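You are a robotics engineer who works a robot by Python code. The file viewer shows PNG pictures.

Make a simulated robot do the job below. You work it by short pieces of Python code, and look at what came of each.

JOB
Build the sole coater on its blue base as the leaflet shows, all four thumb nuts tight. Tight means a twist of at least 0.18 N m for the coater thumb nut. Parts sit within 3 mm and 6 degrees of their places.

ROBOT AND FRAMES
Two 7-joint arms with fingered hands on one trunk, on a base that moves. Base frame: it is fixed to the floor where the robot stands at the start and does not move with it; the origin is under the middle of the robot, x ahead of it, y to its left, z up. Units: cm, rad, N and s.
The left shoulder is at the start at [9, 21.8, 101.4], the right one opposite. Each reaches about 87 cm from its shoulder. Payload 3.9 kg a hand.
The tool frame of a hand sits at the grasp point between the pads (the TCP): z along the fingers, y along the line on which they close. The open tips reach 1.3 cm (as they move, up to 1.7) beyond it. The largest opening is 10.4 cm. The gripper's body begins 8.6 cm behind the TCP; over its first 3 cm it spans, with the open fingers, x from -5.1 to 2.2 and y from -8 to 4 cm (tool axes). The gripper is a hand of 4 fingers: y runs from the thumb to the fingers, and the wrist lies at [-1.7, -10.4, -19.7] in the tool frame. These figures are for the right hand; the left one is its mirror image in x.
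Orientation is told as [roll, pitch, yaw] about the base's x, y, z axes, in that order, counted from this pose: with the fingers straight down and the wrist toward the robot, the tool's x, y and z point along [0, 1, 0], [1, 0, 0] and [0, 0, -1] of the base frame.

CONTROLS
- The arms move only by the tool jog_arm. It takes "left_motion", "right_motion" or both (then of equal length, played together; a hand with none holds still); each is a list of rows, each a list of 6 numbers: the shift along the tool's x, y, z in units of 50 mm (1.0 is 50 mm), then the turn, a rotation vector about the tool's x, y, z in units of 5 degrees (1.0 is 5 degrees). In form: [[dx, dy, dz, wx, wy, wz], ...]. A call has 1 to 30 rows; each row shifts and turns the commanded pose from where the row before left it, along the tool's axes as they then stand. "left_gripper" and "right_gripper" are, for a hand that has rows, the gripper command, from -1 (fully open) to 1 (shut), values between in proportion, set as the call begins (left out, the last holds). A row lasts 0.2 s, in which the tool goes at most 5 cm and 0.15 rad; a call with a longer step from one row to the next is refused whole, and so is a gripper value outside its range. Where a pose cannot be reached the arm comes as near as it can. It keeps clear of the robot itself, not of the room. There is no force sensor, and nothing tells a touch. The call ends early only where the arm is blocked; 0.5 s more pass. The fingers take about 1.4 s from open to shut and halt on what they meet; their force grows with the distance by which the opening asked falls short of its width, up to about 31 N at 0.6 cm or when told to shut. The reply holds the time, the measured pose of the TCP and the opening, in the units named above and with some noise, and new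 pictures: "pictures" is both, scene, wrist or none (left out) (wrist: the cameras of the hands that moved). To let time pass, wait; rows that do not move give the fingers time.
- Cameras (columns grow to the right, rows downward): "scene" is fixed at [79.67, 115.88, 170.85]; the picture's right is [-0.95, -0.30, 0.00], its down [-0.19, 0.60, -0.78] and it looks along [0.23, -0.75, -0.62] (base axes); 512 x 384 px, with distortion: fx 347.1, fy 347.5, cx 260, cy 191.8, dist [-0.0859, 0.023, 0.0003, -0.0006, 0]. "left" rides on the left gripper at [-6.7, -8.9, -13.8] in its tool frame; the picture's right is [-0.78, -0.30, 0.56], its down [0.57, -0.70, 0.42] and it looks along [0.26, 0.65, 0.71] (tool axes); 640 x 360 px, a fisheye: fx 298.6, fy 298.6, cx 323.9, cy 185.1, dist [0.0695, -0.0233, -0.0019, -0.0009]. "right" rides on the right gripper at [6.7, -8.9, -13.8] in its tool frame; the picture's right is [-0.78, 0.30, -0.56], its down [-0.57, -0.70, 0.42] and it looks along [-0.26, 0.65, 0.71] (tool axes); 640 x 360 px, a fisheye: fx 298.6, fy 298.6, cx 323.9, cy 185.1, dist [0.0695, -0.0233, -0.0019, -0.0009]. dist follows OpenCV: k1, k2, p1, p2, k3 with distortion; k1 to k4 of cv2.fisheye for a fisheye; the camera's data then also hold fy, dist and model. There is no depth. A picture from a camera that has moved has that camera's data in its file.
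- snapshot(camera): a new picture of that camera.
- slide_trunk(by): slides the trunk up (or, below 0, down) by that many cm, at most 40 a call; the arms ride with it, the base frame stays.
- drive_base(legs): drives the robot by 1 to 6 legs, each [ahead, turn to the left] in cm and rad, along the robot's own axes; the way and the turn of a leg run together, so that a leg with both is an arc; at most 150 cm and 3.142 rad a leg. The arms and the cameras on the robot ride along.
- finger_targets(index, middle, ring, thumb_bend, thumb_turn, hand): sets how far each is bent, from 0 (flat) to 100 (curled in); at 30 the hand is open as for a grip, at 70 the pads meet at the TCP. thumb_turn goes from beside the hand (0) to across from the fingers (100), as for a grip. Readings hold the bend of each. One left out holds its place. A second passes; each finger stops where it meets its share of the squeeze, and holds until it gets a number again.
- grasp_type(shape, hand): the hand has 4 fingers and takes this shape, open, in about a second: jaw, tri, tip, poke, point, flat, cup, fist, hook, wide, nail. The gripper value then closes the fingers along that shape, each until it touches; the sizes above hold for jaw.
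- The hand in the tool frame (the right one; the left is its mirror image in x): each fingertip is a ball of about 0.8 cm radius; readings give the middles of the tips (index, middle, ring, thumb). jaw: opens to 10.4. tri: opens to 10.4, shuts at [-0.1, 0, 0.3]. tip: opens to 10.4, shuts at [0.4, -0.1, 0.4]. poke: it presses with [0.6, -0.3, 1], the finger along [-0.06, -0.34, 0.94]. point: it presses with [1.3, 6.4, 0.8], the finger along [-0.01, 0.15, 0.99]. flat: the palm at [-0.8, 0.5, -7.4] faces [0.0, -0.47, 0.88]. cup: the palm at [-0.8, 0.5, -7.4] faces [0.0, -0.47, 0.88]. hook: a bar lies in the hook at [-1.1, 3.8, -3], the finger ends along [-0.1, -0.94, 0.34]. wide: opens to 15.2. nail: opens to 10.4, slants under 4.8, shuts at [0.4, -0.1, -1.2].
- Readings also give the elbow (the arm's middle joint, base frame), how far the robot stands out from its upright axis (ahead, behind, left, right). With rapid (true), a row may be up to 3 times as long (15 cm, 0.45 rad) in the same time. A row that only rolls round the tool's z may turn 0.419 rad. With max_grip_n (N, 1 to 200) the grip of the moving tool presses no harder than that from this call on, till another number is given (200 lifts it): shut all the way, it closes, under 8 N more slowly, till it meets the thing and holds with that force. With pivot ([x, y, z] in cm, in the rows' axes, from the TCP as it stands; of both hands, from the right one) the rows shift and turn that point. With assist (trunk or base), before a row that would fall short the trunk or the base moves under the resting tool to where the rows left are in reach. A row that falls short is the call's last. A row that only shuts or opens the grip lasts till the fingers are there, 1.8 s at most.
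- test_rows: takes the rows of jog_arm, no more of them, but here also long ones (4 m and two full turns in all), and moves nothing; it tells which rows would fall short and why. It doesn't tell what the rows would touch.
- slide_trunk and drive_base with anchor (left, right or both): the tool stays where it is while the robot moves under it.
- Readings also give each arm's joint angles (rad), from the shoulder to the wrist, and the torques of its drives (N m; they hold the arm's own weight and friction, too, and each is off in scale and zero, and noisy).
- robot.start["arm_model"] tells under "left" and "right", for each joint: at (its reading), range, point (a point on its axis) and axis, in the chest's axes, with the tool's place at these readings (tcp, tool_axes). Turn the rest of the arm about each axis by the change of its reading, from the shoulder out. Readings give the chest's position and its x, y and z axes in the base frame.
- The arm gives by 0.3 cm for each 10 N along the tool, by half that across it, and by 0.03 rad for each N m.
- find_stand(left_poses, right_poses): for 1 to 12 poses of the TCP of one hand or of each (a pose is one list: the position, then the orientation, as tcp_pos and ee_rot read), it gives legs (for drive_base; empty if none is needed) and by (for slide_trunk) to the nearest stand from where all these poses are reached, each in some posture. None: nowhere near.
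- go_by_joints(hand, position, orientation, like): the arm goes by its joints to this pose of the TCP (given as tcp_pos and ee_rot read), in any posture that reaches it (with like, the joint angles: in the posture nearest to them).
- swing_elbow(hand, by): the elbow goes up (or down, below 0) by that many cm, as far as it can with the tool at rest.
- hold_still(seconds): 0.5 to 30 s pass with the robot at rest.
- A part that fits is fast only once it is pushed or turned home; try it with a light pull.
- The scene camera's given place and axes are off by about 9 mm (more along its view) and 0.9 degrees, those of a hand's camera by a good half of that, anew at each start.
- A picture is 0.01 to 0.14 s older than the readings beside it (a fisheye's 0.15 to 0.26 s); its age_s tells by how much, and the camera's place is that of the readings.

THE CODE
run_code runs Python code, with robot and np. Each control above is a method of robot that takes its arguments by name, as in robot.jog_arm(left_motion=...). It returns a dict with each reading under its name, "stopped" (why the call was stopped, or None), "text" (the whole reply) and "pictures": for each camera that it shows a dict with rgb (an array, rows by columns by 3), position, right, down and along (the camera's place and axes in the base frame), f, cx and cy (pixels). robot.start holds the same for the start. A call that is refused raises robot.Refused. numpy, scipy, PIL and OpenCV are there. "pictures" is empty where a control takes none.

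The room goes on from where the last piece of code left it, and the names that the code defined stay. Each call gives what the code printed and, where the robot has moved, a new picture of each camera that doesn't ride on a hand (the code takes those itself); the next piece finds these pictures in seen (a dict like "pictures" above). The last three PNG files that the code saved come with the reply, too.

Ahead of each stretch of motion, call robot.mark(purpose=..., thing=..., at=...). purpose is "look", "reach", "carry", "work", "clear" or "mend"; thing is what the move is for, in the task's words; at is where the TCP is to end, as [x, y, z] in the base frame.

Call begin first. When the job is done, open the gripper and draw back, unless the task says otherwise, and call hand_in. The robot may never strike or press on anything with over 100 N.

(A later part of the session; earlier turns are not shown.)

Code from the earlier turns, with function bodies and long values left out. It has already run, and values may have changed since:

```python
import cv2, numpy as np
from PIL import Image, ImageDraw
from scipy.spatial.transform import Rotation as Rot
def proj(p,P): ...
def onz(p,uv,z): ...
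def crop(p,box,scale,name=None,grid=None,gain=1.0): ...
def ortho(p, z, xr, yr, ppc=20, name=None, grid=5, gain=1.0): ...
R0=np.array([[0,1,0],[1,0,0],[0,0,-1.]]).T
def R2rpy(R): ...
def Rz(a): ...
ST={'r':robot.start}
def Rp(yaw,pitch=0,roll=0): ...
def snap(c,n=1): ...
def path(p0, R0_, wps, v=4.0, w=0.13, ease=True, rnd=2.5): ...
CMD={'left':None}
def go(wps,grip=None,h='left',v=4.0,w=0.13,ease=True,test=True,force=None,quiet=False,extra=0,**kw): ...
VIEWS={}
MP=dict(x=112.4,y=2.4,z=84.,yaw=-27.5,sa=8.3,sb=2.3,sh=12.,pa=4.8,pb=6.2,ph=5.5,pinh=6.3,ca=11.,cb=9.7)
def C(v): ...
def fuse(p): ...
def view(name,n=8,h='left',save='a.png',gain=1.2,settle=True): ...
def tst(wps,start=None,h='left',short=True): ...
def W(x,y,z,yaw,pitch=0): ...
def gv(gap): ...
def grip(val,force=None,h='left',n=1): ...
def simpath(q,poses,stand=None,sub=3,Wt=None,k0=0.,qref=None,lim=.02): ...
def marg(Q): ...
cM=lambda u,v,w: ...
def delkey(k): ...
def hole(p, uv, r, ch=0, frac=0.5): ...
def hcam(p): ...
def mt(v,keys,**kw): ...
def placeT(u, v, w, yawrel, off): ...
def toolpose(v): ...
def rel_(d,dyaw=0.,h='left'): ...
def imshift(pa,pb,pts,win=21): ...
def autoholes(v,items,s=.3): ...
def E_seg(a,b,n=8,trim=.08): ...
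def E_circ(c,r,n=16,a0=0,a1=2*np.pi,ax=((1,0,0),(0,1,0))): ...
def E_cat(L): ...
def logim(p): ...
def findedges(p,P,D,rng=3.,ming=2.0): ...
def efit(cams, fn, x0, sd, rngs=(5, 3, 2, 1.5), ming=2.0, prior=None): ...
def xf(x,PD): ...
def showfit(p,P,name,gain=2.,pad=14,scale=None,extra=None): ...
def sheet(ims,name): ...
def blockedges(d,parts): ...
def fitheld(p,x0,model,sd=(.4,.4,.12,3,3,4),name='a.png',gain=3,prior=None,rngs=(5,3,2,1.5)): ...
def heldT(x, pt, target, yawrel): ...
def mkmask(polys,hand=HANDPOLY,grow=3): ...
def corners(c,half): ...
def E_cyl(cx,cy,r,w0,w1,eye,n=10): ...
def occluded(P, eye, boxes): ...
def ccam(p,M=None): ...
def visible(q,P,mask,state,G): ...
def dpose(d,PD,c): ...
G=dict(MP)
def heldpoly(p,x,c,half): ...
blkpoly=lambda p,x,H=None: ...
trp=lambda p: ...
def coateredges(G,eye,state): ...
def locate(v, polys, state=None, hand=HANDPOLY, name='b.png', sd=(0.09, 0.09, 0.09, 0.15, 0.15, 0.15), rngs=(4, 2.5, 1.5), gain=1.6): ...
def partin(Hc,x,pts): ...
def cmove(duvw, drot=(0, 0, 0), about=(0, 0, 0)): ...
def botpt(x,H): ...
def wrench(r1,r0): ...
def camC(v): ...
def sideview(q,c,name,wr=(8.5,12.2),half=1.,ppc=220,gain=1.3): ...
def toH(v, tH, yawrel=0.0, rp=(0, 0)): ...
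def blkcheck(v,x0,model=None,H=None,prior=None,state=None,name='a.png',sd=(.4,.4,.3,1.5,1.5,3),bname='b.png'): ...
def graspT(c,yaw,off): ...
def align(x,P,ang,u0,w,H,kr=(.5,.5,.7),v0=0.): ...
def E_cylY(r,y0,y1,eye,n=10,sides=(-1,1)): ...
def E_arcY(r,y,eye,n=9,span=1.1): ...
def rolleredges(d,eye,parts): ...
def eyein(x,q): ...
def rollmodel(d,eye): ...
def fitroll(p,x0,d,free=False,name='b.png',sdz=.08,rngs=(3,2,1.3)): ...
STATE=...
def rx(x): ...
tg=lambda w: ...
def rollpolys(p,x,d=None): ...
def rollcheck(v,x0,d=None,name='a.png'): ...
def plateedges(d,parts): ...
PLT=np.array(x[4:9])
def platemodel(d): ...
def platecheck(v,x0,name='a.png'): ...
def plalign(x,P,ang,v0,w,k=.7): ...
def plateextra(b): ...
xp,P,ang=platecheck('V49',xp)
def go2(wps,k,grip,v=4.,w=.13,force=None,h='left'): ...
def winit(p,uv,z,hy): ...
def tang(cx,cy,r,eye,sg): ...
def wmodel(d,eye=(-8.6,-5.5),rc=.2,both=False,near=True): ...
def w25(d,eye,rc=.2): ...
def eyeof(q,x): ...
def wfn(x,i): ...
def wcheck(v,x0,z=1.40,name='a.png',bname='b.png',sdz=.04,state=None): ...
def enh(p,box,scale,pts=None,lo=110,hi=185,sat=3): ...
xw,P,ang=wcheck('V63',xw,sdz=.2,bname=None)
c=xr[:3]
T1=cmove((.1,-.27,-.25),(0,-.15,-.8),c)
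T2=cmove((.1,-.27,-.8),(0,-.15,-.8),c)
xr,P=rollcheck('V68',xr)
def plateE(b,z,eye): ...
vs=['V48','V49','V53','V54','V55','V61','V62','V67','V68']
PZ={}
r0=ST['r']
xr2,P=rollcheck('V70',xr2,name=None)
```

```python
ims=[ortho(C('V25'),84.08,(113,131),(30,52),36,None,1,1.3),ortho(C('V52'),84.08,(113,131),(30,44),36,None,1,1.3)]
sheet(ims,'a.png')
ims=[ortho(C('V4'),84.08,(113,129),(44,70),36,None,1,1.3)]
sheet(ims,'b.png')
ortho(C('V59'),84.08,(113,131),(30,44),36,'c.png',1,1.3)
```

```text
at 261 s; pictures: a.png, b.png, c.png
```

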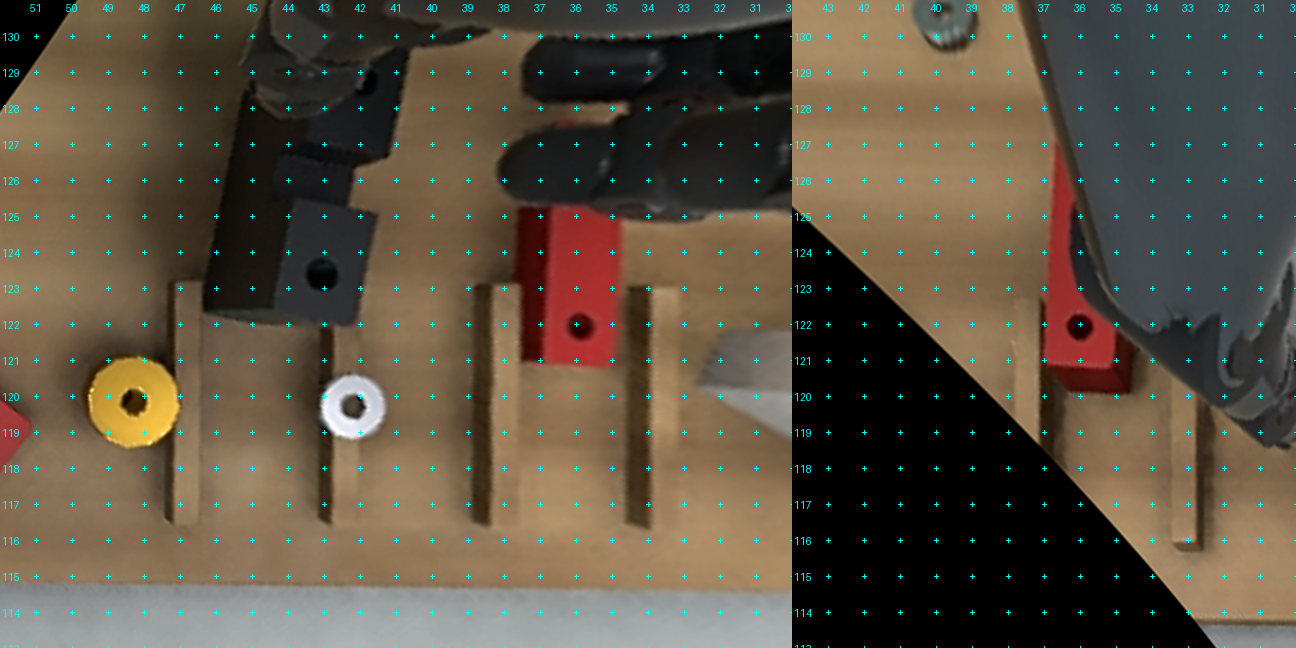

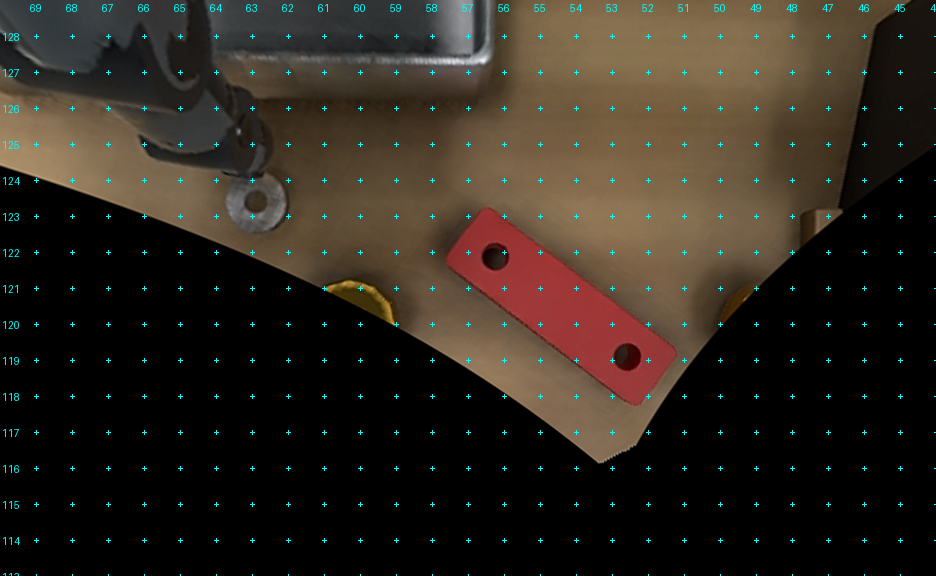

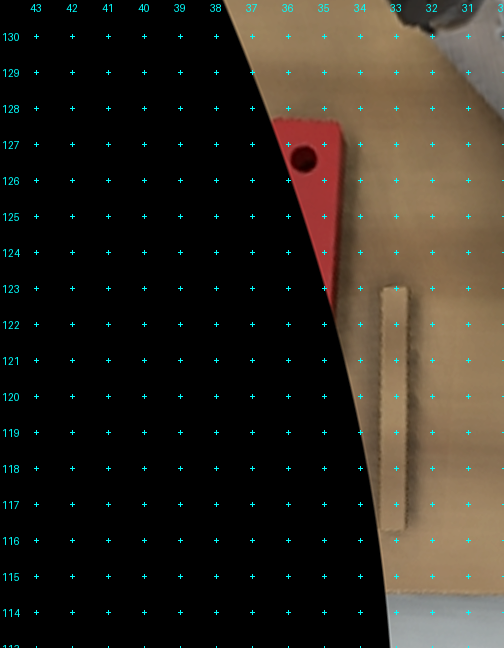

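```python
def capedges(d,parts,rc=.2):
    L_,Wd,Hh,hx,hr=d;E=[]   # long axis = x, origin top centre
    for pt in parts:
        if pt[0]=='side': E.append(E_seg((pt[2],pt[1]*Wd,0),(pt[3],pt[1]*Wd,0),max(4,int(2.5*(pt[3]-pt[2])))))
        if pt[0]=='sideb': E.append(E_seg((pt[2],pt[1]*Wd,-Hh),(pt[3],pt[1]*Wd,-Hh),max(4,int(2.5*(pt[3]-pt[2])))))
        if pt[0]=='end': E.append(E_seg((pt[1]*L_,-Wd+rc,0),(pt[1]*L_,Wd-rc,0),6))
        if pt[0]=='endb': E.append(E_seg((pt[1]*L_,-Wd+rc,-Hh),(pt[1]*L_,Wd-rc,-Hh),6))
        if pt[0]=='hole': E.append(E_circ((pt[1]*hx,0,0),hr,16))
    return E_cat(E)
def capauto(d,eye):
    P=[('hole',1),('hole',-1)]
    for s in(-1,1):
        P.append(('side',s,-3.1,3.1));P.append(('end',s))
        if s*eye[1]>3: P.append(('sideb',s,-3.1,3.1))
    return capedges(d,P)
cams=[C(v) for v in('V3','V4','V6','V25','V26')];xa=np.r_[120.47,54.41,84.08,-127.3]
def fn(x,i): return xf(np.r_[x[:3],0,0,x[3]],capauto(np.r_[x[4:6],x[2]-83.0,x[6:8]],eyeof(cams[i],xa)))
x,s_,info=efit(cams,fn,np.r_[xa,3.4,1,2.3,.35],[.3,.3,.1,2,.1,.1,.05,.05],rngs=(3,2,1.3));print(x,s_,info)
CAPA=x[:4].copy();CAP=np.r_[x[4:6],x[2]-83,x[6:8]]
showfit(cams[1],fn(x,1)[0],'a.png',1.3)
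cams=[C(v) for v in('V25','V52','V59')]
PP=[[('hole',-1),('end',-1),('side',-1,-3.1,0.3),('side',1,-3.1,.3)],[('hole',-1),('end',-1),('side',1,-3.1,1.5)],[('hole',1),('end',1),('side',-1,-1,3.1)]]
x,s_,info=efit(cams,lambda x,i:xf(np.r_[x[:3],0,0,x[3]],capedges(CAP,PP[i])),[124.28,35.75,84.08,-4.4],[.3,.3,.05,2],rngs=(3,2,1.3));print(x,s_,info);CAPB=x.copy()
up=rel_((0,0,6))
for nm,c in(('B',CAPB),('A',CAPA)):
    wps=[up,W(118,20,97,-70 if nm=='B' else -118),W(c[0],c[1],92,c[3]),W(c[0],c[1],84.3,c[3])]
    Q=simpath(np.array(ST['r']['left_joint angles']),path(*CMD['left'],wps,4,.13))
    print(nm,tst(wps),marg(Q[0]),Q[0][-1])
```

```text
[ 120.466   54.402   84.094 -127.3      3.388    0.981    2.298    0.37 ] [0.003 0.004 0.026 0.074 0.008 0.003 0.006 0.003] n 354/370 med 0.21
[124.241  35.756  84.127  -5.03 ] [0.011 0.008 0.013 0.225] n 97/103 med 0.41
B ok (np.float64(0.3092558728153407), np.int64(4)) [-0.431  0.419 -0.087  1.96  -0.272 -1.363  1.436]
A ok (np.float64(0.09754219757218907), np.int64(1)) [-0.962  0.66   0.46   2.015  1.596 -1.152 -1.473]
at 261 s; pictures: scene, a.png
```

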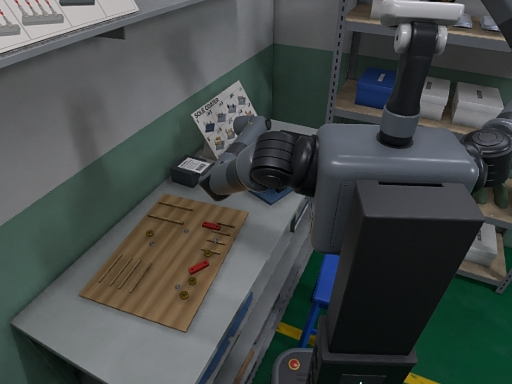

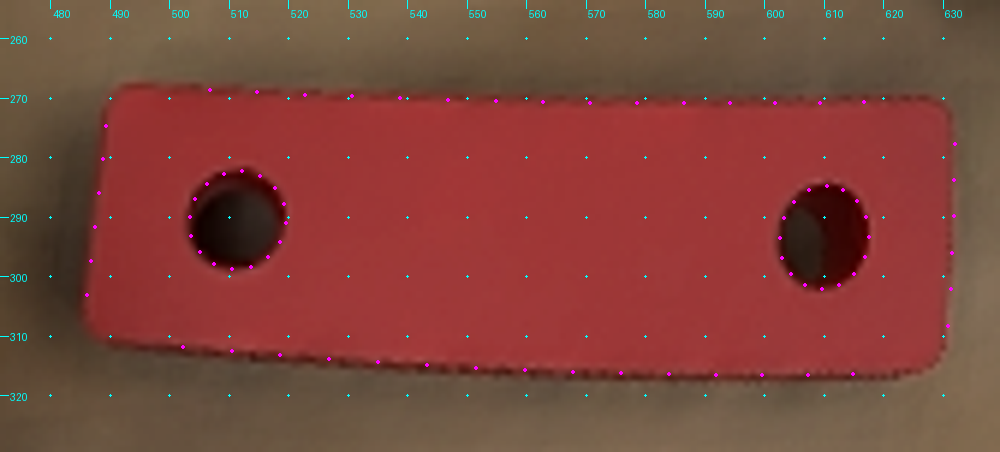

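```python
r=go([rel_((0,0,5.0))],v=3)
robot.mark(purpose='reach',thing='first red cap',at=[124.3,35.8,84.3])
r=robot.grasp_type(shape='tip',hand='left');ST['r']=r;print(r['left_fingertips'],r['left_bend'],r['left_finger_gap'])
c=CAPB
r=go([W(118,20,97,-65),W(c[0],c[1]+.3,92,c[3]+3),W(c[0],c[1]+.3,88.0,c[3]+4)],grip=gv(8.0),v=4)
print(r['left_fingertips'],r['left_bend'])
p=view('V71',6)
```

```text
t 262.2 rows 3 tcp [112.67, 2.64, 97.57] [  -0.3    0.2 -118.8] err [-0.06  0.18 -0.02] gap 5.74 q [0.555, 0.742, -0.386, 1.484, 1.121, -1.155, -0.391] elbow [115.98, 45.74, 114.21]
[[-1.21, 5.77, 0.29], [1.09, -0.26, -4.3], [3.05, -0.63, -5.49], [0.0, -5.95, 0.13]] [31.0, 91.0, 95.0, 34.0, 98.0] 9.76
t 267.3 rows 18 tcp [124.22, 36.3, 87.86] [ 0.2  0.1 -1.1] err [-0.02  0.24 -0.14] gap 7.87 q [-0.422, 0.424, -0.059, 2.058, -0.251, -1.503, 1.44] elbow [103.5, 71.05, 105.77]
[[-1.06, 4.7, 0.39], [1.09, -0.28, -4.58], [3.05, -0.63, -5.49], [-0.02, -4.85, 0.31]] [40.0, 93.0, 95.0, 39.0, 99.0]
at 268 s; pictures: scene, a.png
```

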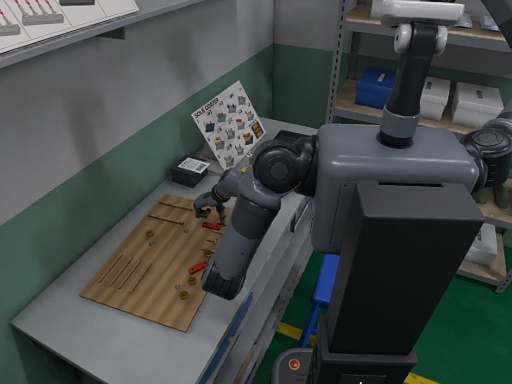

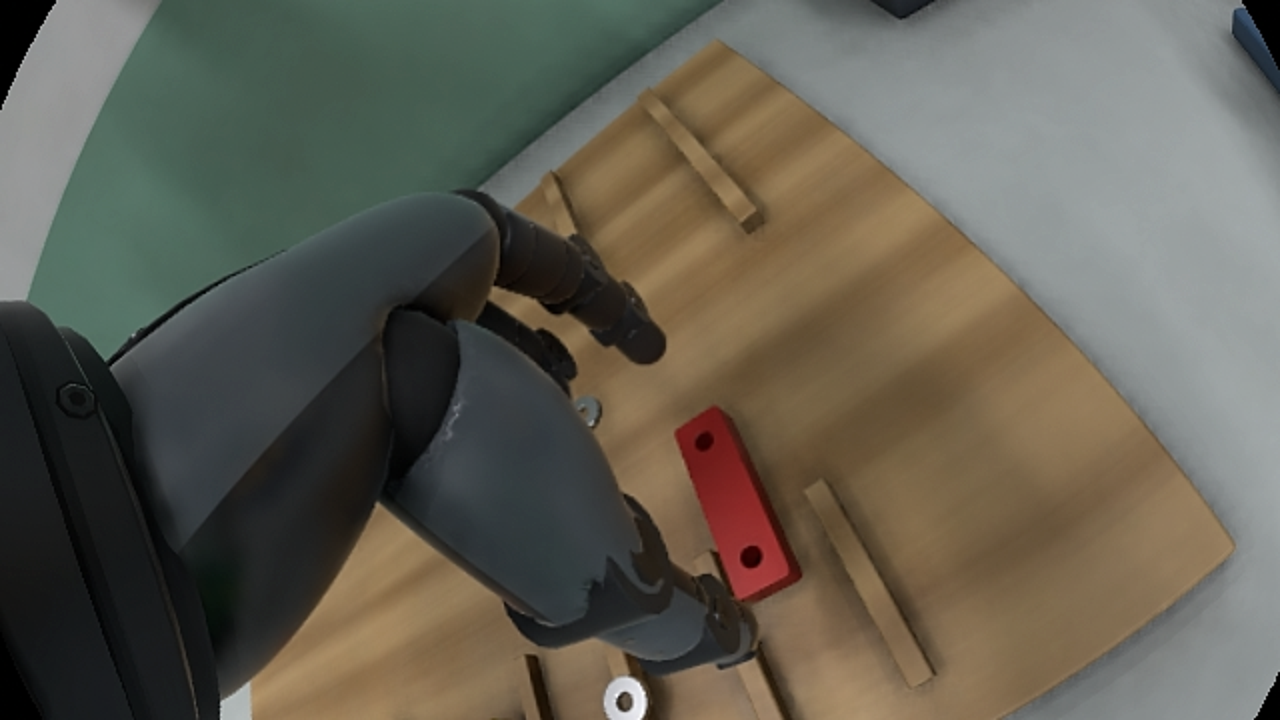

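```python
q=C('V71')
capm=lambda d: capedges(d,[('hole',1),('hole',-1),('side',1,-1.5,3.1),('side',-1,-3.1,3.1),('sideb',-1,-3.1,3.1),('end',1)])
x,s_,info=efit([q],lambda x,i:xf(np.r_[x[:3],0,0,x[3]],capm(CAP)),CAPB,[.3,.3,.02,2],prior=np.r_[CAPB[:2],84.09,CAPB[3]],rngs=(3,2,1.3));t,R=toolpose('V71');print(x,s_,info,t,np.degrees(R2rpy(R)))
err=t-CMD['left'][0]
Tg=graspT([x[0],x[1],84.09],x[3]+7.2+.1,(-.1,-.5,-.14));print(Tg[0],err)
r=go([(Tg[0]-err*[.7,.7,.8],Tg[1])],v=1.4)
p=view('V72',4,save='b.png')
print(toolpose('V72')[0])
```

```text
[124.33   35.88   84.096  -3.387] [0.014 0.008 0.019 0.176] n 79/79 med 0.19 [124.214  36.238  87.927] [ 0.152 -0.023 -1.163]
[124.395  36.386  84.23 ] [-0.027  0.181 -0.073]
t 268.9 rows 4 tcp [124.41, 36.31, 84.13] [0.1 0.2 3.7] err [-0.    0.05 -0.16] gap 7.87 q [-0.398, 0.393, -0.087, 1.936, -0.293, -1.464, 1.543] elbow [102.85, 70.08, 105.49]
[124.401  36.32   84.196]
at 269 s; pictures: scene, b.png
```

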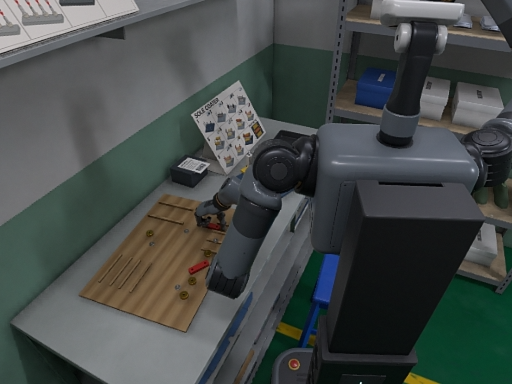

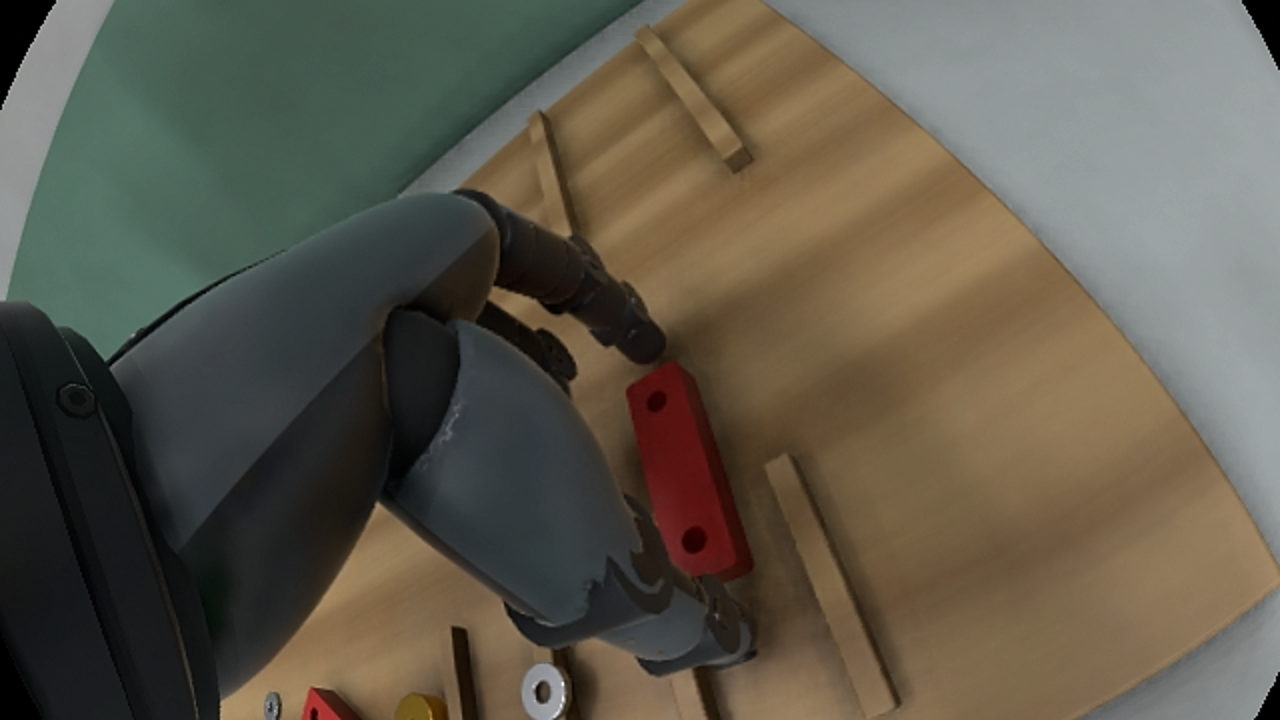

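```python
r=grip(1,force=10)
p=view('V73',8)
cm=capedges(CAP,[('hole',1),('hole',-1),('side',1,-.5,3.1),('sideb',-1,-3.1,3.1),('side',-1,-3.1,3.1),('end',1)])
t,R=toolpose('V73');zt=84.09-t[2];print(zt)
xc=fitheld(p,np.r_[-.1,-.45,zt,0,0,-7.2],cm,name='b.png',sd=(.4,.4,.1,4,2,3),gain=1.6,rngs=(5,3,1.5,1.2))
```

```text
t 270.5 gap 6.59 tips [[-0.97, 3.73, 0.4], [1.14, -0.28, -4.82], [3.0, -0.74, -5.67], [0.13, -4.18, 0.32]] bend [48.0, 94.0, 96.0, 42.0, 100.0] tcp [124.4, 36.33, 84.15] None
-0.10643472448141722
held [-0.262 -0.469 -0.025 -0.428  0.816 -7.781] [0.035 0.023 0.06  0.585 0.536 0.267] n 77/77 med 0.18
at 271 s; pictures: scene, a.png, b.png
```

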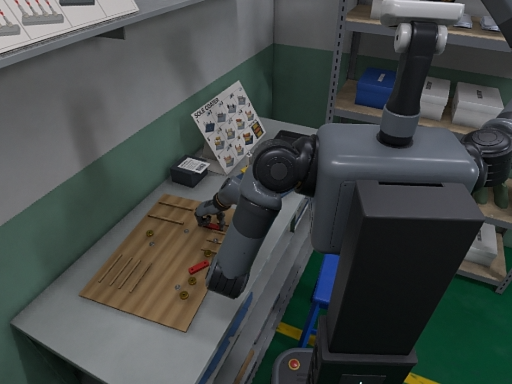

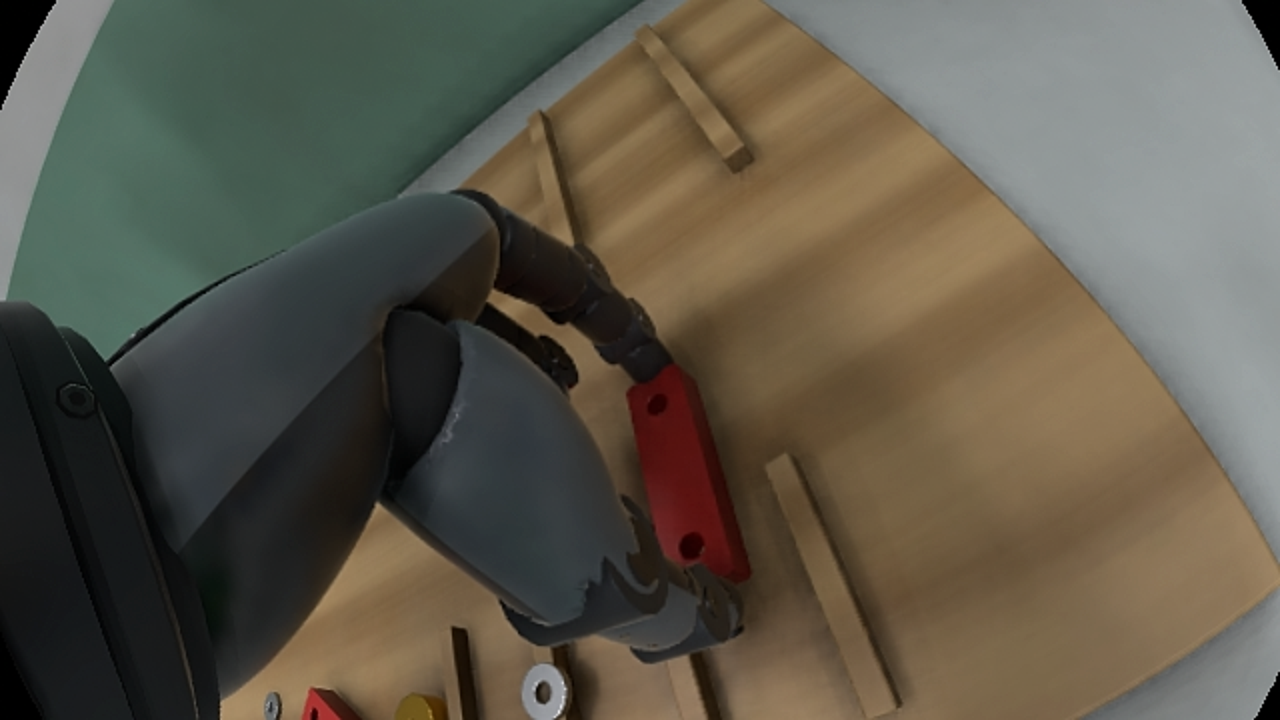

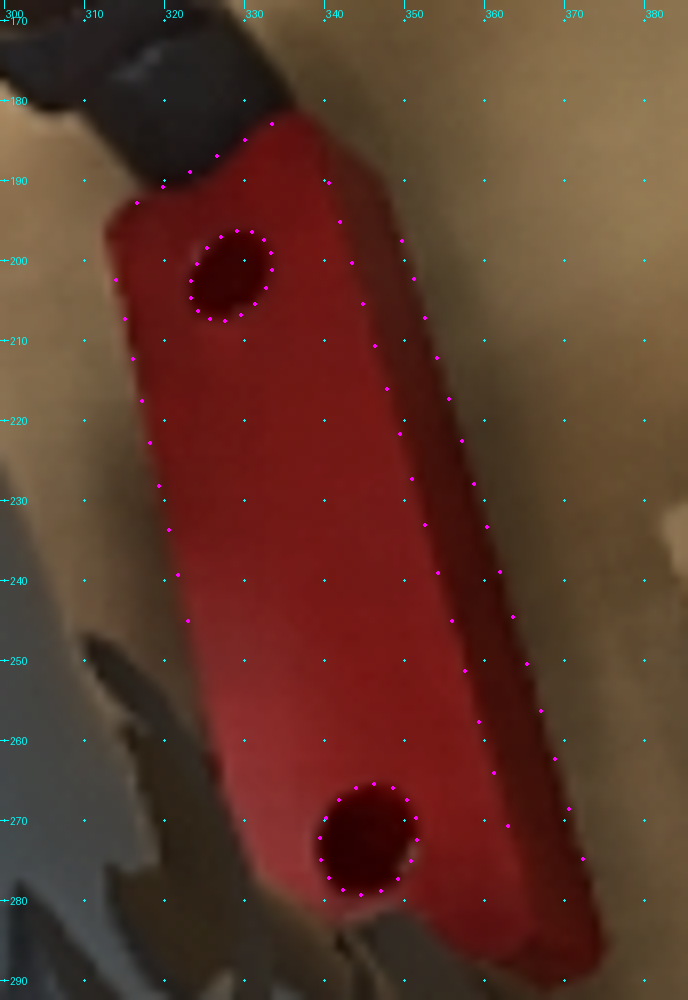

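```python
HAND2=np.array([(0,145),(50,145),(60,168),(140,115),(200,92),(248,90),(303,125),(338,160),(345,185),(320,200),(296,200),(312,240),(345,270),(382,295),(383,330),(360,340),(318,340),(250,312),(190,255),(150,325),(112,352),(112,360),(0,360)])
def locate2(v,polys,name='b.png',hand=HAND2,studs=True,sd=(.09,.09,.09,.15,.15,.15),rngs=(4,2.5,1.5),gain=1.3):
    p=VIEWS[v];q=ccam(C(v));eye=q['position'];mask=mkmask(polys,hand)
    PD=coateredges(G,eye,STATE);m=visible(q,PD[0],mask,STATE,G);L=[(PD[0][m],PD[1][m])]
    for b in(-1,1):
        st=dict(STATE);st['boxes']=[bx for bx in STATE['boxes'] if not(abs(bx[0][1]-b*G['pb'])<.1)]
        E=plateE(b,PZ[b],eye);m=visible(q,E[0],mask,st,G);L.append((E[0][m],E[1][m]))
    if studs:
        for a_ in(-1,1):
            for b in(-1,1):
                if STATE.get(('nut',a_,b)): continue
                w0=STATE.get(('top',a_),9.25)+.25;E=E_cyl(a_*G['sa'],b*G['sb'],.295,w0,11.55,eye,6)
                uv=proj(q,E[0]);i=np.clip(uv.round().astype(int),0,[639,359]);m=(mask[i[:,1],i[:,0]]==0)&(uv[:,0]>4)&(uv[:,0]<635)&(uv[:,1]>4)&(uv[:,1]<355);L.append((E[0][m],E[1][m]))
    PD=E_cat(L);t,R=toolpose(v);Rr=Rz(-np.radians(MP['yaw']));tH=Rr@(t-cM(0,0,0));RH=Rr@R@R0
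    d,s,info=efit([q],lambda x,i:dpose(x,PD,tH),np.zeros(6),sd,rngs=rngs);Rd_=Rot.from_rotvec(np.radians(d[3:])).as_matrix()
    print('base shift',d,'sd',s,info)
    if name: showfit(q,dpose(d,PD,tH)[0],name,gain)
    p['H']=(tH-Rd_.T@d[:3],Rd_.T@RH);return p['H']
def capcheck(v,x0,z,name='a.png',bname='b.png',sdz=.05):
    p=VIEWS[v];x=fitheld(p,x0,cm,name=name,sd=(.4,.4,sdz,4,2,3),prior=np.r_[x0[:2],z,x0[3:]],gain=1.4,rngs=(4,2.5,1.5,1.2))
    Hc=locate2(v,[heldpoly(p,x,(0,0,-CAP[2]/2),(CAP[0],CAP[1],CAP[2]/2))],name=bname)
    P,ang=partin(Hc,x,[(CAP[3],0,-CAP[2]),(-CAP[3],0,-CAP[2])]);print('holes',P,'ang',ang,'hand',Hc[0]);return x,P,ang
def capalign(x,P,ang,u0,w,k=.8):
    c=P.mean(0);d=P[1]-P[0]   # d runs along +v
    return cmove((u0-c[0],-c[1],w-c[2]),(-np.degrees(np.arctan2(d[2],d[1]))*k*.7,ang[0]*k*.5,np.degrees(np.arctan2(d[0],d[1]))*k),botpt(x,CAP[2]))
ZC=-.08
T=heldT(xc,(0,0,-CAP[2]),cM(G['sa'],0,12.6)+[.1,-.15,0],-90)
wps=[rel_((0,0,4)),W(124,22,96.5,-45),(T[0]+[1,3,2],Rp(-100)),(T[0]+[0,0,1.6],T[1]),T]
print(T[0],np.degrees(R2rpy(T[1])),tst(wps))
robot.mark(purpose='carry',thing='first red cap',at=list((T[0]-[0,0,3.4]).round(1)))
r=go(wps,v=4)
p=view('V74',8,save='c.png')
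xc,P,ang=capcheck('V74',xc,ZC)
```

```text
[120.942  -1.718  97.509] [   0.314   -0.867 -109.994] ok
t 275.1 rows 18 tcp [120.81, -1.61, 97.45] [   0.3   -0.9 -110.1] err [-0.13  0.11 -0.06] gap 6.51 q [0.731, 0.693, -0.363, 1.096, 1.129, -1.084, -0.501] elbow [114.59, 41.65, 116.76]
held [-0.238 -0.54  -0.078  0.162  0.595 -6.684] [0.026 0.016 0.042 0.625 0.44  0.244] n 76/77 med 0.20
base shift [ 0.004 -0.05   0.018 -0.183 -0.097  0.077] sd [0.018 0.018 0.021 0.072 0.087 0.061] n 117/117 med 0.23
holes [[ 8.649 -2.32  12.466]
 [ 8.572  2.276 12.465]] ang [  0.444  -0.014 -89.043] hand [ 9.168 -0.186 13.643]
at 276 s; pictures: scene, c.png, a.png, b.png
```

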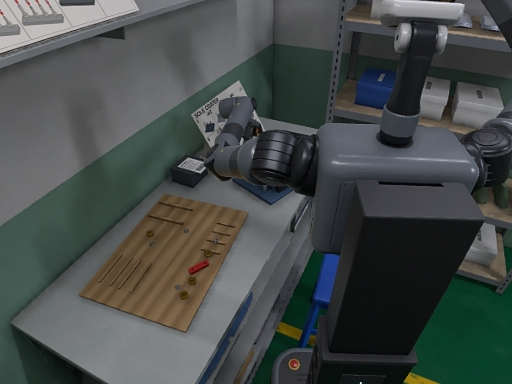

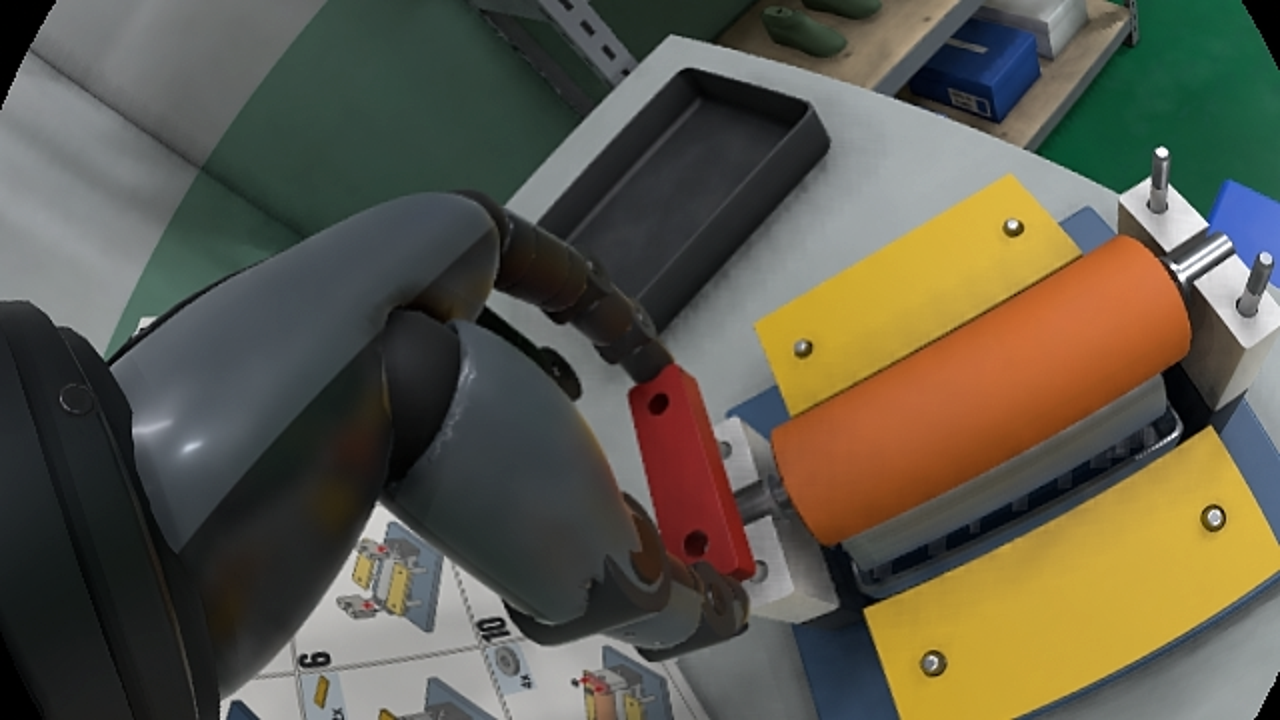

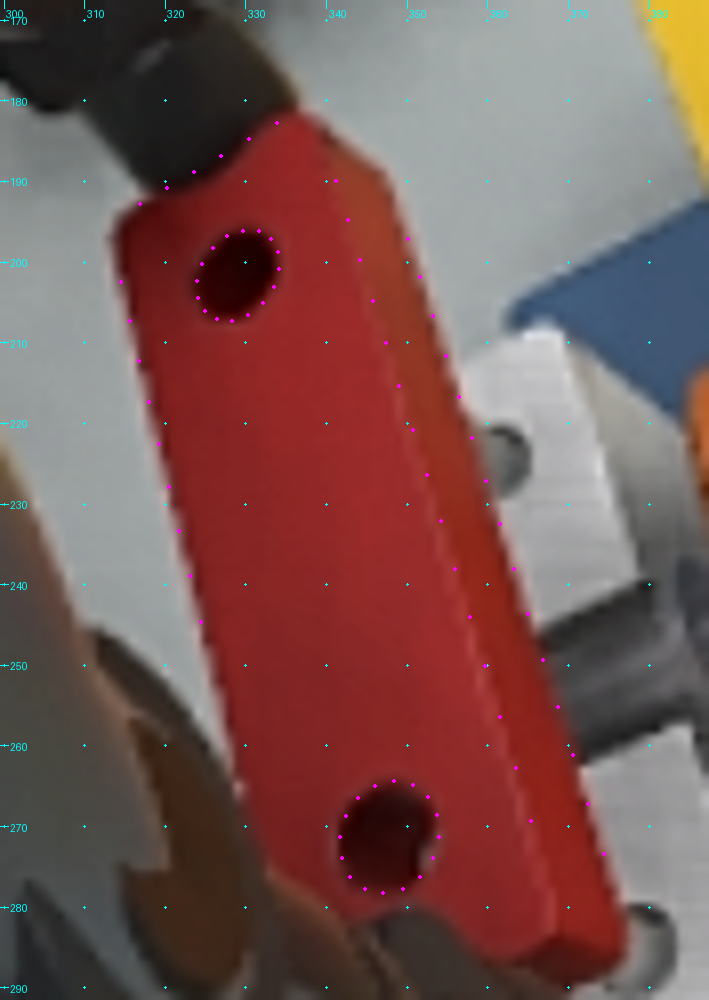

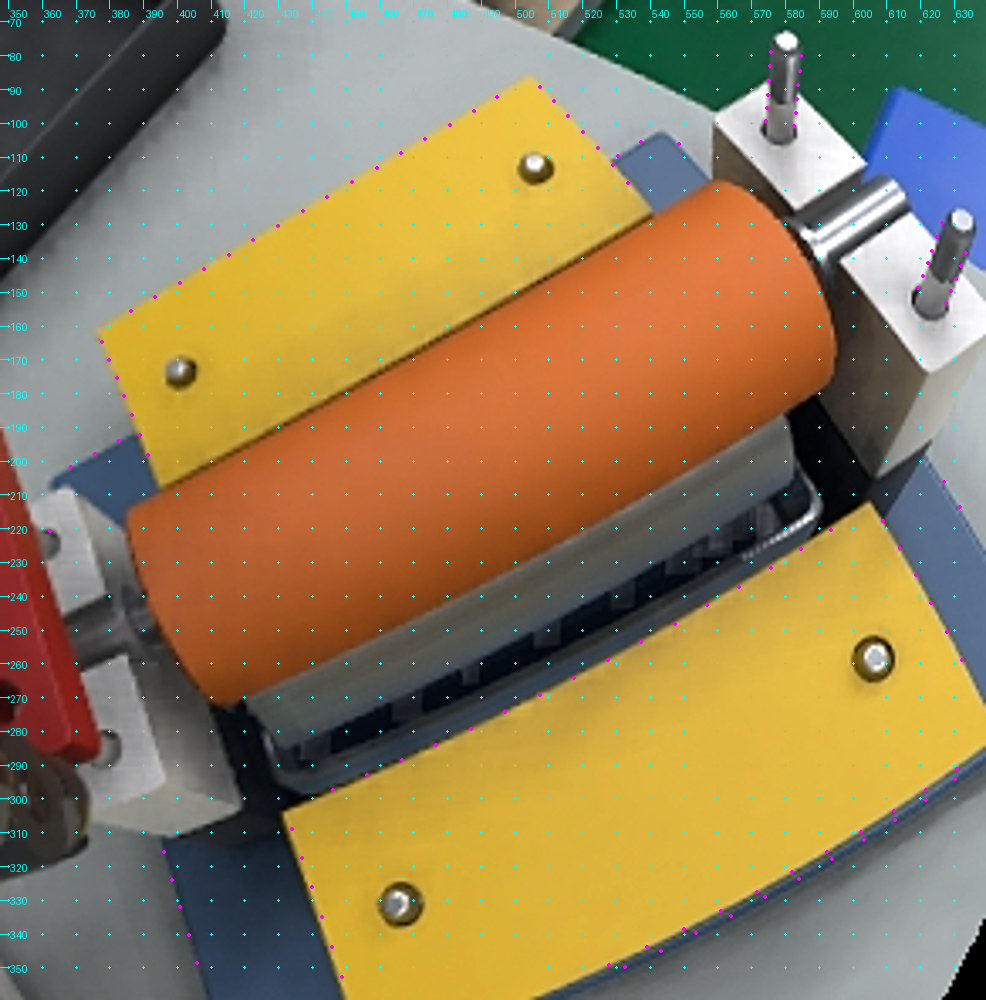

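```python
r0=ST['r']
r=go([capalign(xc,P,ang,G['sa'],12.1),capalign(xc,P,ang,G['sa'],10.85)],v=.35)
p=view('V75',8,save=None)
xc,P,ang=capcheck('V75',xc,ZC,bname=None);print(wrench(ST['r'],r0))
```

```text
t 277.2 rows 6 tcp [120.93, -1.54, 95.75] [   0.2   -0.9 -111. ] err [-0.08  0.2  -0.14] gap 6.51 q [0.737, 0.674, -0.368, 1.042, 1.147, -1.065, -0.559] elbow [114.37, 41.02, 116.77]
held [-0.239 -0.509 -0.095 -0.118  0.44  -7.103] [0.026 0.016 0.042 0.608 0.46  0.253] n 77/77 med 0.17
base shift [-0.017 -0.066 -0.069 -0.216 -0.092  0.115] sd [0.018 0.017 0.021 0.074 0.095 0.068] n 106/106 med 0.24
holes [[ 8.745 -2.264 10.952]
 [ 8.777  2.333 10.938]] ang [  0.171  -0.179 -90.399] hand [ 9.29  -0.139 12.139]
[-0.225 -0.882 -0.342]
at 278 s; pictures: scene, a.png
```

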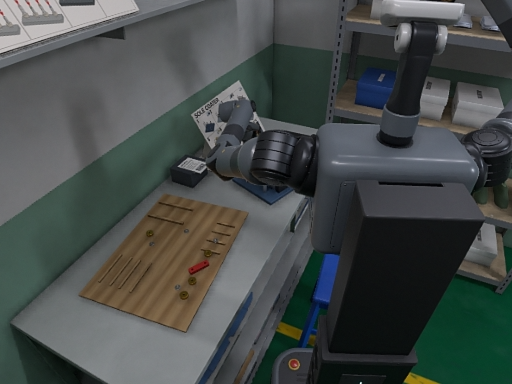

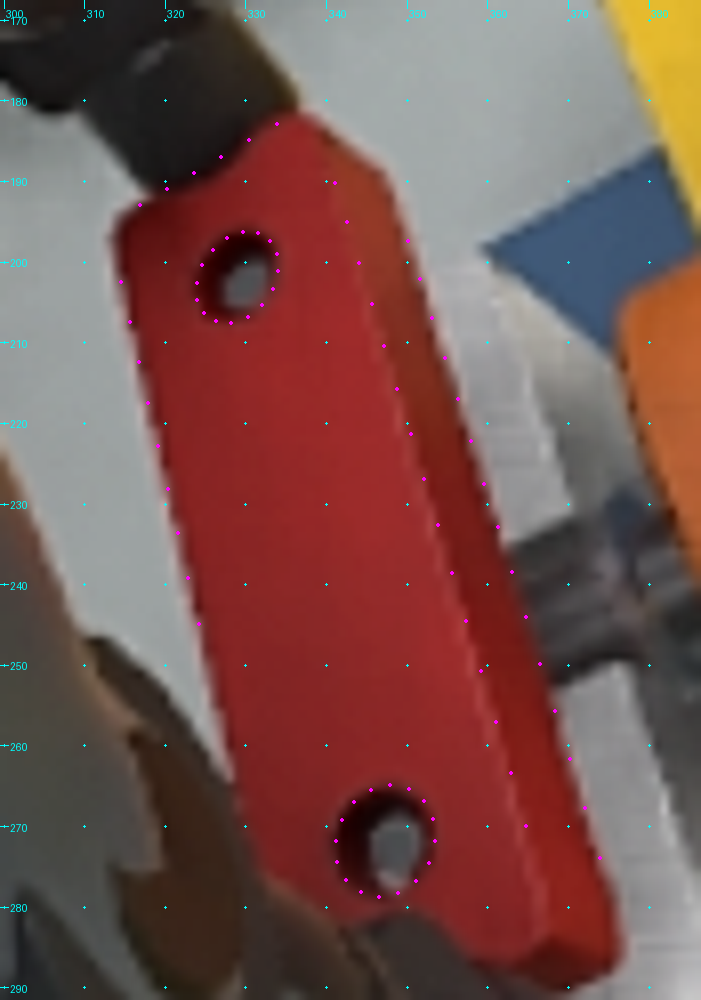

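```python
r0=ST['r'];b=botpt(xc,CAP[2])
r=go([cmove((-.07,-.03,-.2),(0,0,.25),b),cmove((-.07,-.03,-.8),(0,0,.25),b)],v=.2,w=.02)
p=view('V76',6,save=None)
cm_full=cm
cm=capedges(CAP,[('side',1,-.5,3.1),('sideb',-1,-3.1,3.1),('side',-1,-3.1,3.1),('end',1),('hole',1),('hole',-1)])
xc2,P,ang=capcheck('V76',xc,ZC,bname=None,sdz=.2);print(wrench(ST['r'],r0))
```

```text
t 279.0 rows 6 tcp [120.84, -1.58, 95.39] [   0.3   -0.7 -111.1] err [-0.1   0.15  0.3 ] gap 6.53 q [0.74, 0.667, -0.372, 1.026, 1.145, -1.056, -0.567] elbow [113.7, 40.92, 116.67]
held [-0.215 -0.476 -0.047 -0.176  0.886 -7.385] [0.049 0.029 0.08  0.61  0.614 0.285] n 74/77 med 0.17
base shift [-0.074 -0.06  -0.071 -0.203 -0.116  0.066] sd [0.017 0.016 0.021 0.076 0.094 0.066] n 105/105 med 0.24
holes [[ 8.706 -2.331 10.563]
 [ 8.765  2.265 10.593]] ang [  0.208   0.371 -90.737] hand [ 9.229 -0.198 11.724]
[-0.775 -1.223 -4.879]
at 280 s; pictures: scene, a.png
```

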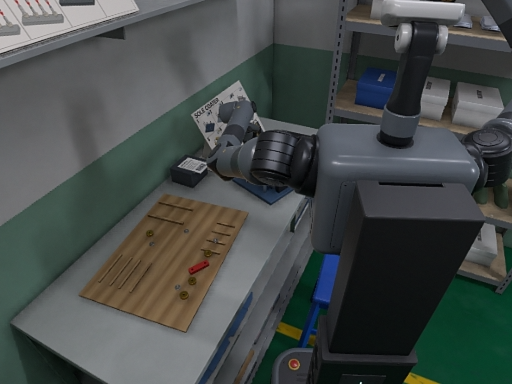

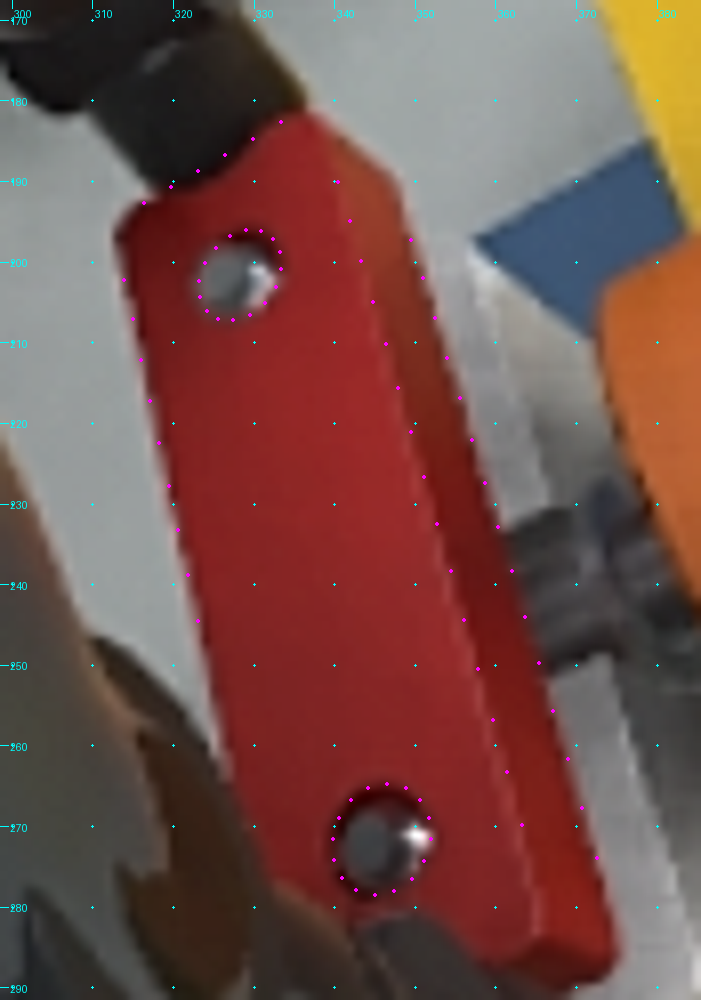

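```python
q=hcam(VIEWS['V76']);p=VIEWS['V76']
def tipin(v,x,dz,rt=.2,name='b.png'):
    q=hcam(VIEWS[v]);out=[];ims=[]
    for s in(1,-1):
        f=lambda y,i:xf(x,E_circ((s*CAP[3]+y[0],y[1],dz),y[2],16))
        y,s_,info=efit([q],f,[0,0,rt],[.1,.1,.02],rngs=(2,1.3));out.append(y);print('stud in cap frame',s,y,s_,info)
        ims.append(showfit(q,f(y,0)[0],None,1.6,pad=8,scale=20,extra=xf(x,E_circ((s*CAP[3],0,0),CAP[4],24))[0]))
    sheet(ims,name);return out
o=tipin('V76',xc2,.09)
```

```text
stud in cap frame 1 [0.035 0.068 0.226] [0.017 0.019 0.011] n 16/16 med 0.24
stud in cap frame -1 [-0.005 -0.029  0.222] [0.012 0.014 0.008] n 16/16 med 0.17
at 280 s; pictures: b.png
```

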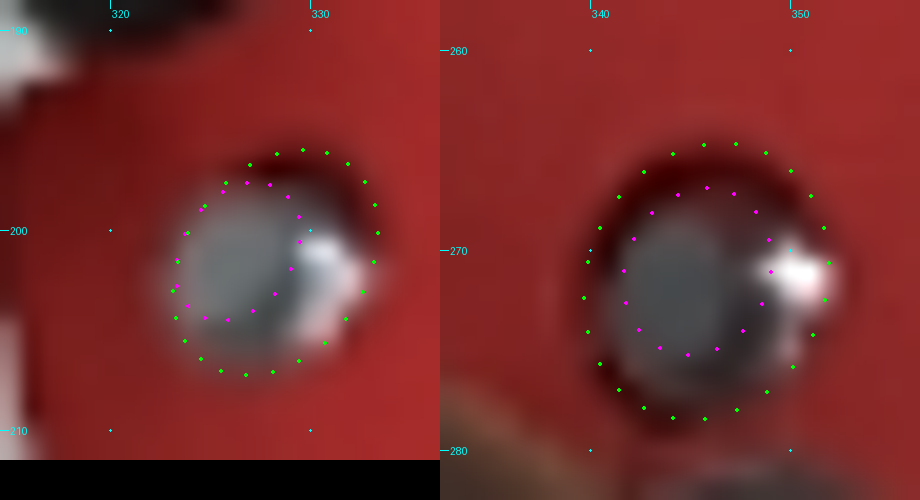

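```python
def inpart(v,x,uv,dz):
    q=dict(hcam(VIEWS[v]));R=Rot.from_euler('xyz',x[3:6],degrees=True).as_matrix();q['position']=R.T@(q['position']-x[:3])
    for k in('right','down','along'): q[k]=R.T@q[k]
    return onz(q,uv,dz)
for dz in(.04,.09,.14): print(dz,inpart('V76',xc2,(326.0,201.4),dz)-[CAP[3],0,0],inpart('V76',xc2,(343.9,271.5),dz)+[CAP[3],0,0])
for dz in(-.29,): print(dz,inpart('V75',xc,(330.3,202.5),dz)-[CAP[3],0,0],inpart('V75',xc,(348.5,272.5),dz)+[CAP[3],0,0])
```

```text
0.04 [0.067 0.123 0.04 ] [0.028 0.084 0.04 ]
0.09 [0.028 0.099 0.09 ] [0.006 0.059 0.09 ]
0.14 [-0.011  0.074  0.14 ] [-0.015  0.035  0.14 ]
-0.29 [ 0.121  0.057 -0.29 ] [ 0.051  0.075 -0.29 ]
at 280 s; pictures: none, as the robot has not moved
```

```python
b=botpt(xc2,CAP[2])
r=go([cmove((.03,0,.3),(0,0,.1),b),cmove((.1,-.01,.25),(0,0,.3),b),cmove((.1,-.01,-.05),(0,0,.3),b)],v=.18,w=.02,ease=False)
p=view('V77',6,save=None)
xc2,P,ang=capcheck('V77',xc,ZC,bname=None,sdz=.1);print(wrench(ST['r'],r0))
```

```text
t 280.5 rows 4 tcp [120.88, -1.59, 95.38] [   0.1   -0.9 -110.6] err [-0.14  0.19  0.34] gap 6.52 q [0.74, 0.667, -0.37, 1.025, 1.143, -1.054, -0.56] elbow [113.7, 40.92, 116.67]
held [-0.202 -0.494 -0.068  0.519  1.032 -7.143] [0.037 0.023 0.062 0.601 0.524 0.275] n 77/77 med 0.20
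base shift [-0.075 -0.066 -0.087 -0.231 -0.081  0.056] sd [0.017 0.017 0.02  0.073 0.092 0.066] n 101/101 med 0.21
holes [[ 8.777 -2.341 10.54 ]
 [ 8.781  2.256 10.572]] ang [  0.707   0.402 -90.053] hand [ 9.28  -0.189 11.722]
[-0.835 -1.79  -5.598]
at 281 s; pictures: scene, a.png
```

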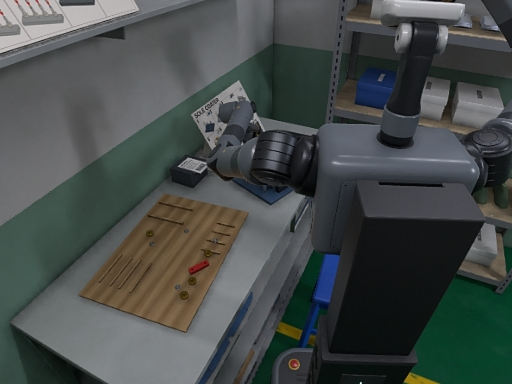

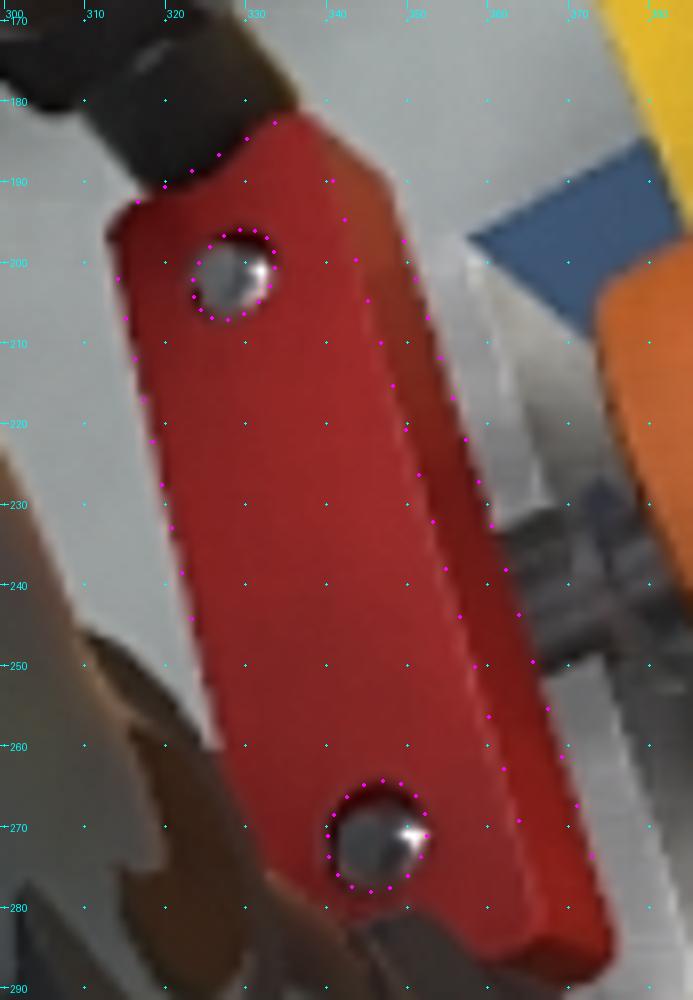

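```python
def holeview(v,x,dz,gain=2.0,sc=22):
    q=hcam(VIEWS[v]);ims=[]
    for s in(1,-1):
        c=proj(q,xf(x,(np.array([[s*CAP[3],0,0.]]),np.zeros((1,3))))[0])[0];lo=(c-10).round().astype(int)
        im=crop(q,(lo[0],lo[1],lo[0]+21,lo[1]+21),sc,None,None,gain);d=ImageDraw.Draw(im)
        for Pp,col in((xf(x,E_circ((s*CAP[3],0,dz),.2,24))[0],(255,0,255)),(xf(x,E_circ((s*CAP[3],0,0),CAP[4],24))[0],(0,255,0))):
            for u,v_ in (proj(q,Pp)-lo+.5)*sc: d.ellipse([u-1.5,v_-1.5,u+1.5,v_+1.5],fill=col)
        ims.append(im)
    return ims
p=snap('left',16);p['cmd']=CMD['left'];p['read']=ST['r'];VIEWS['V77']=fuse(p)
xc2=fitheld(VIEWS['V77'],xc2,capedges(CAP,[('side',1,-.5,3.1),('sideb',-1,-3.1,3.1),('side',-1,-3.1,3.1),('end',1)]),name=None,sd=(.05,.3,.03,4,.3,3),prior=np.r_[xc[:2],ZC,xc[3:]],rngs=(2,1.2))
sheet(holeview('V77',xc2,.09),'a.png');sheet(holeview('V75',xc,-.29),'b.png')
crop(VIEWS['V74'],(560,60,640,170),8,'c.png',10,1.2)
```

```text
held [-0.238 -0.489 -0.076  0.667  0.446 -7.424] [0.032 0.012 0.026 0.624 0.291 0.241] n 45/45 med 0.17
at 281 s; pictures: a.png, b.png, c.png
```

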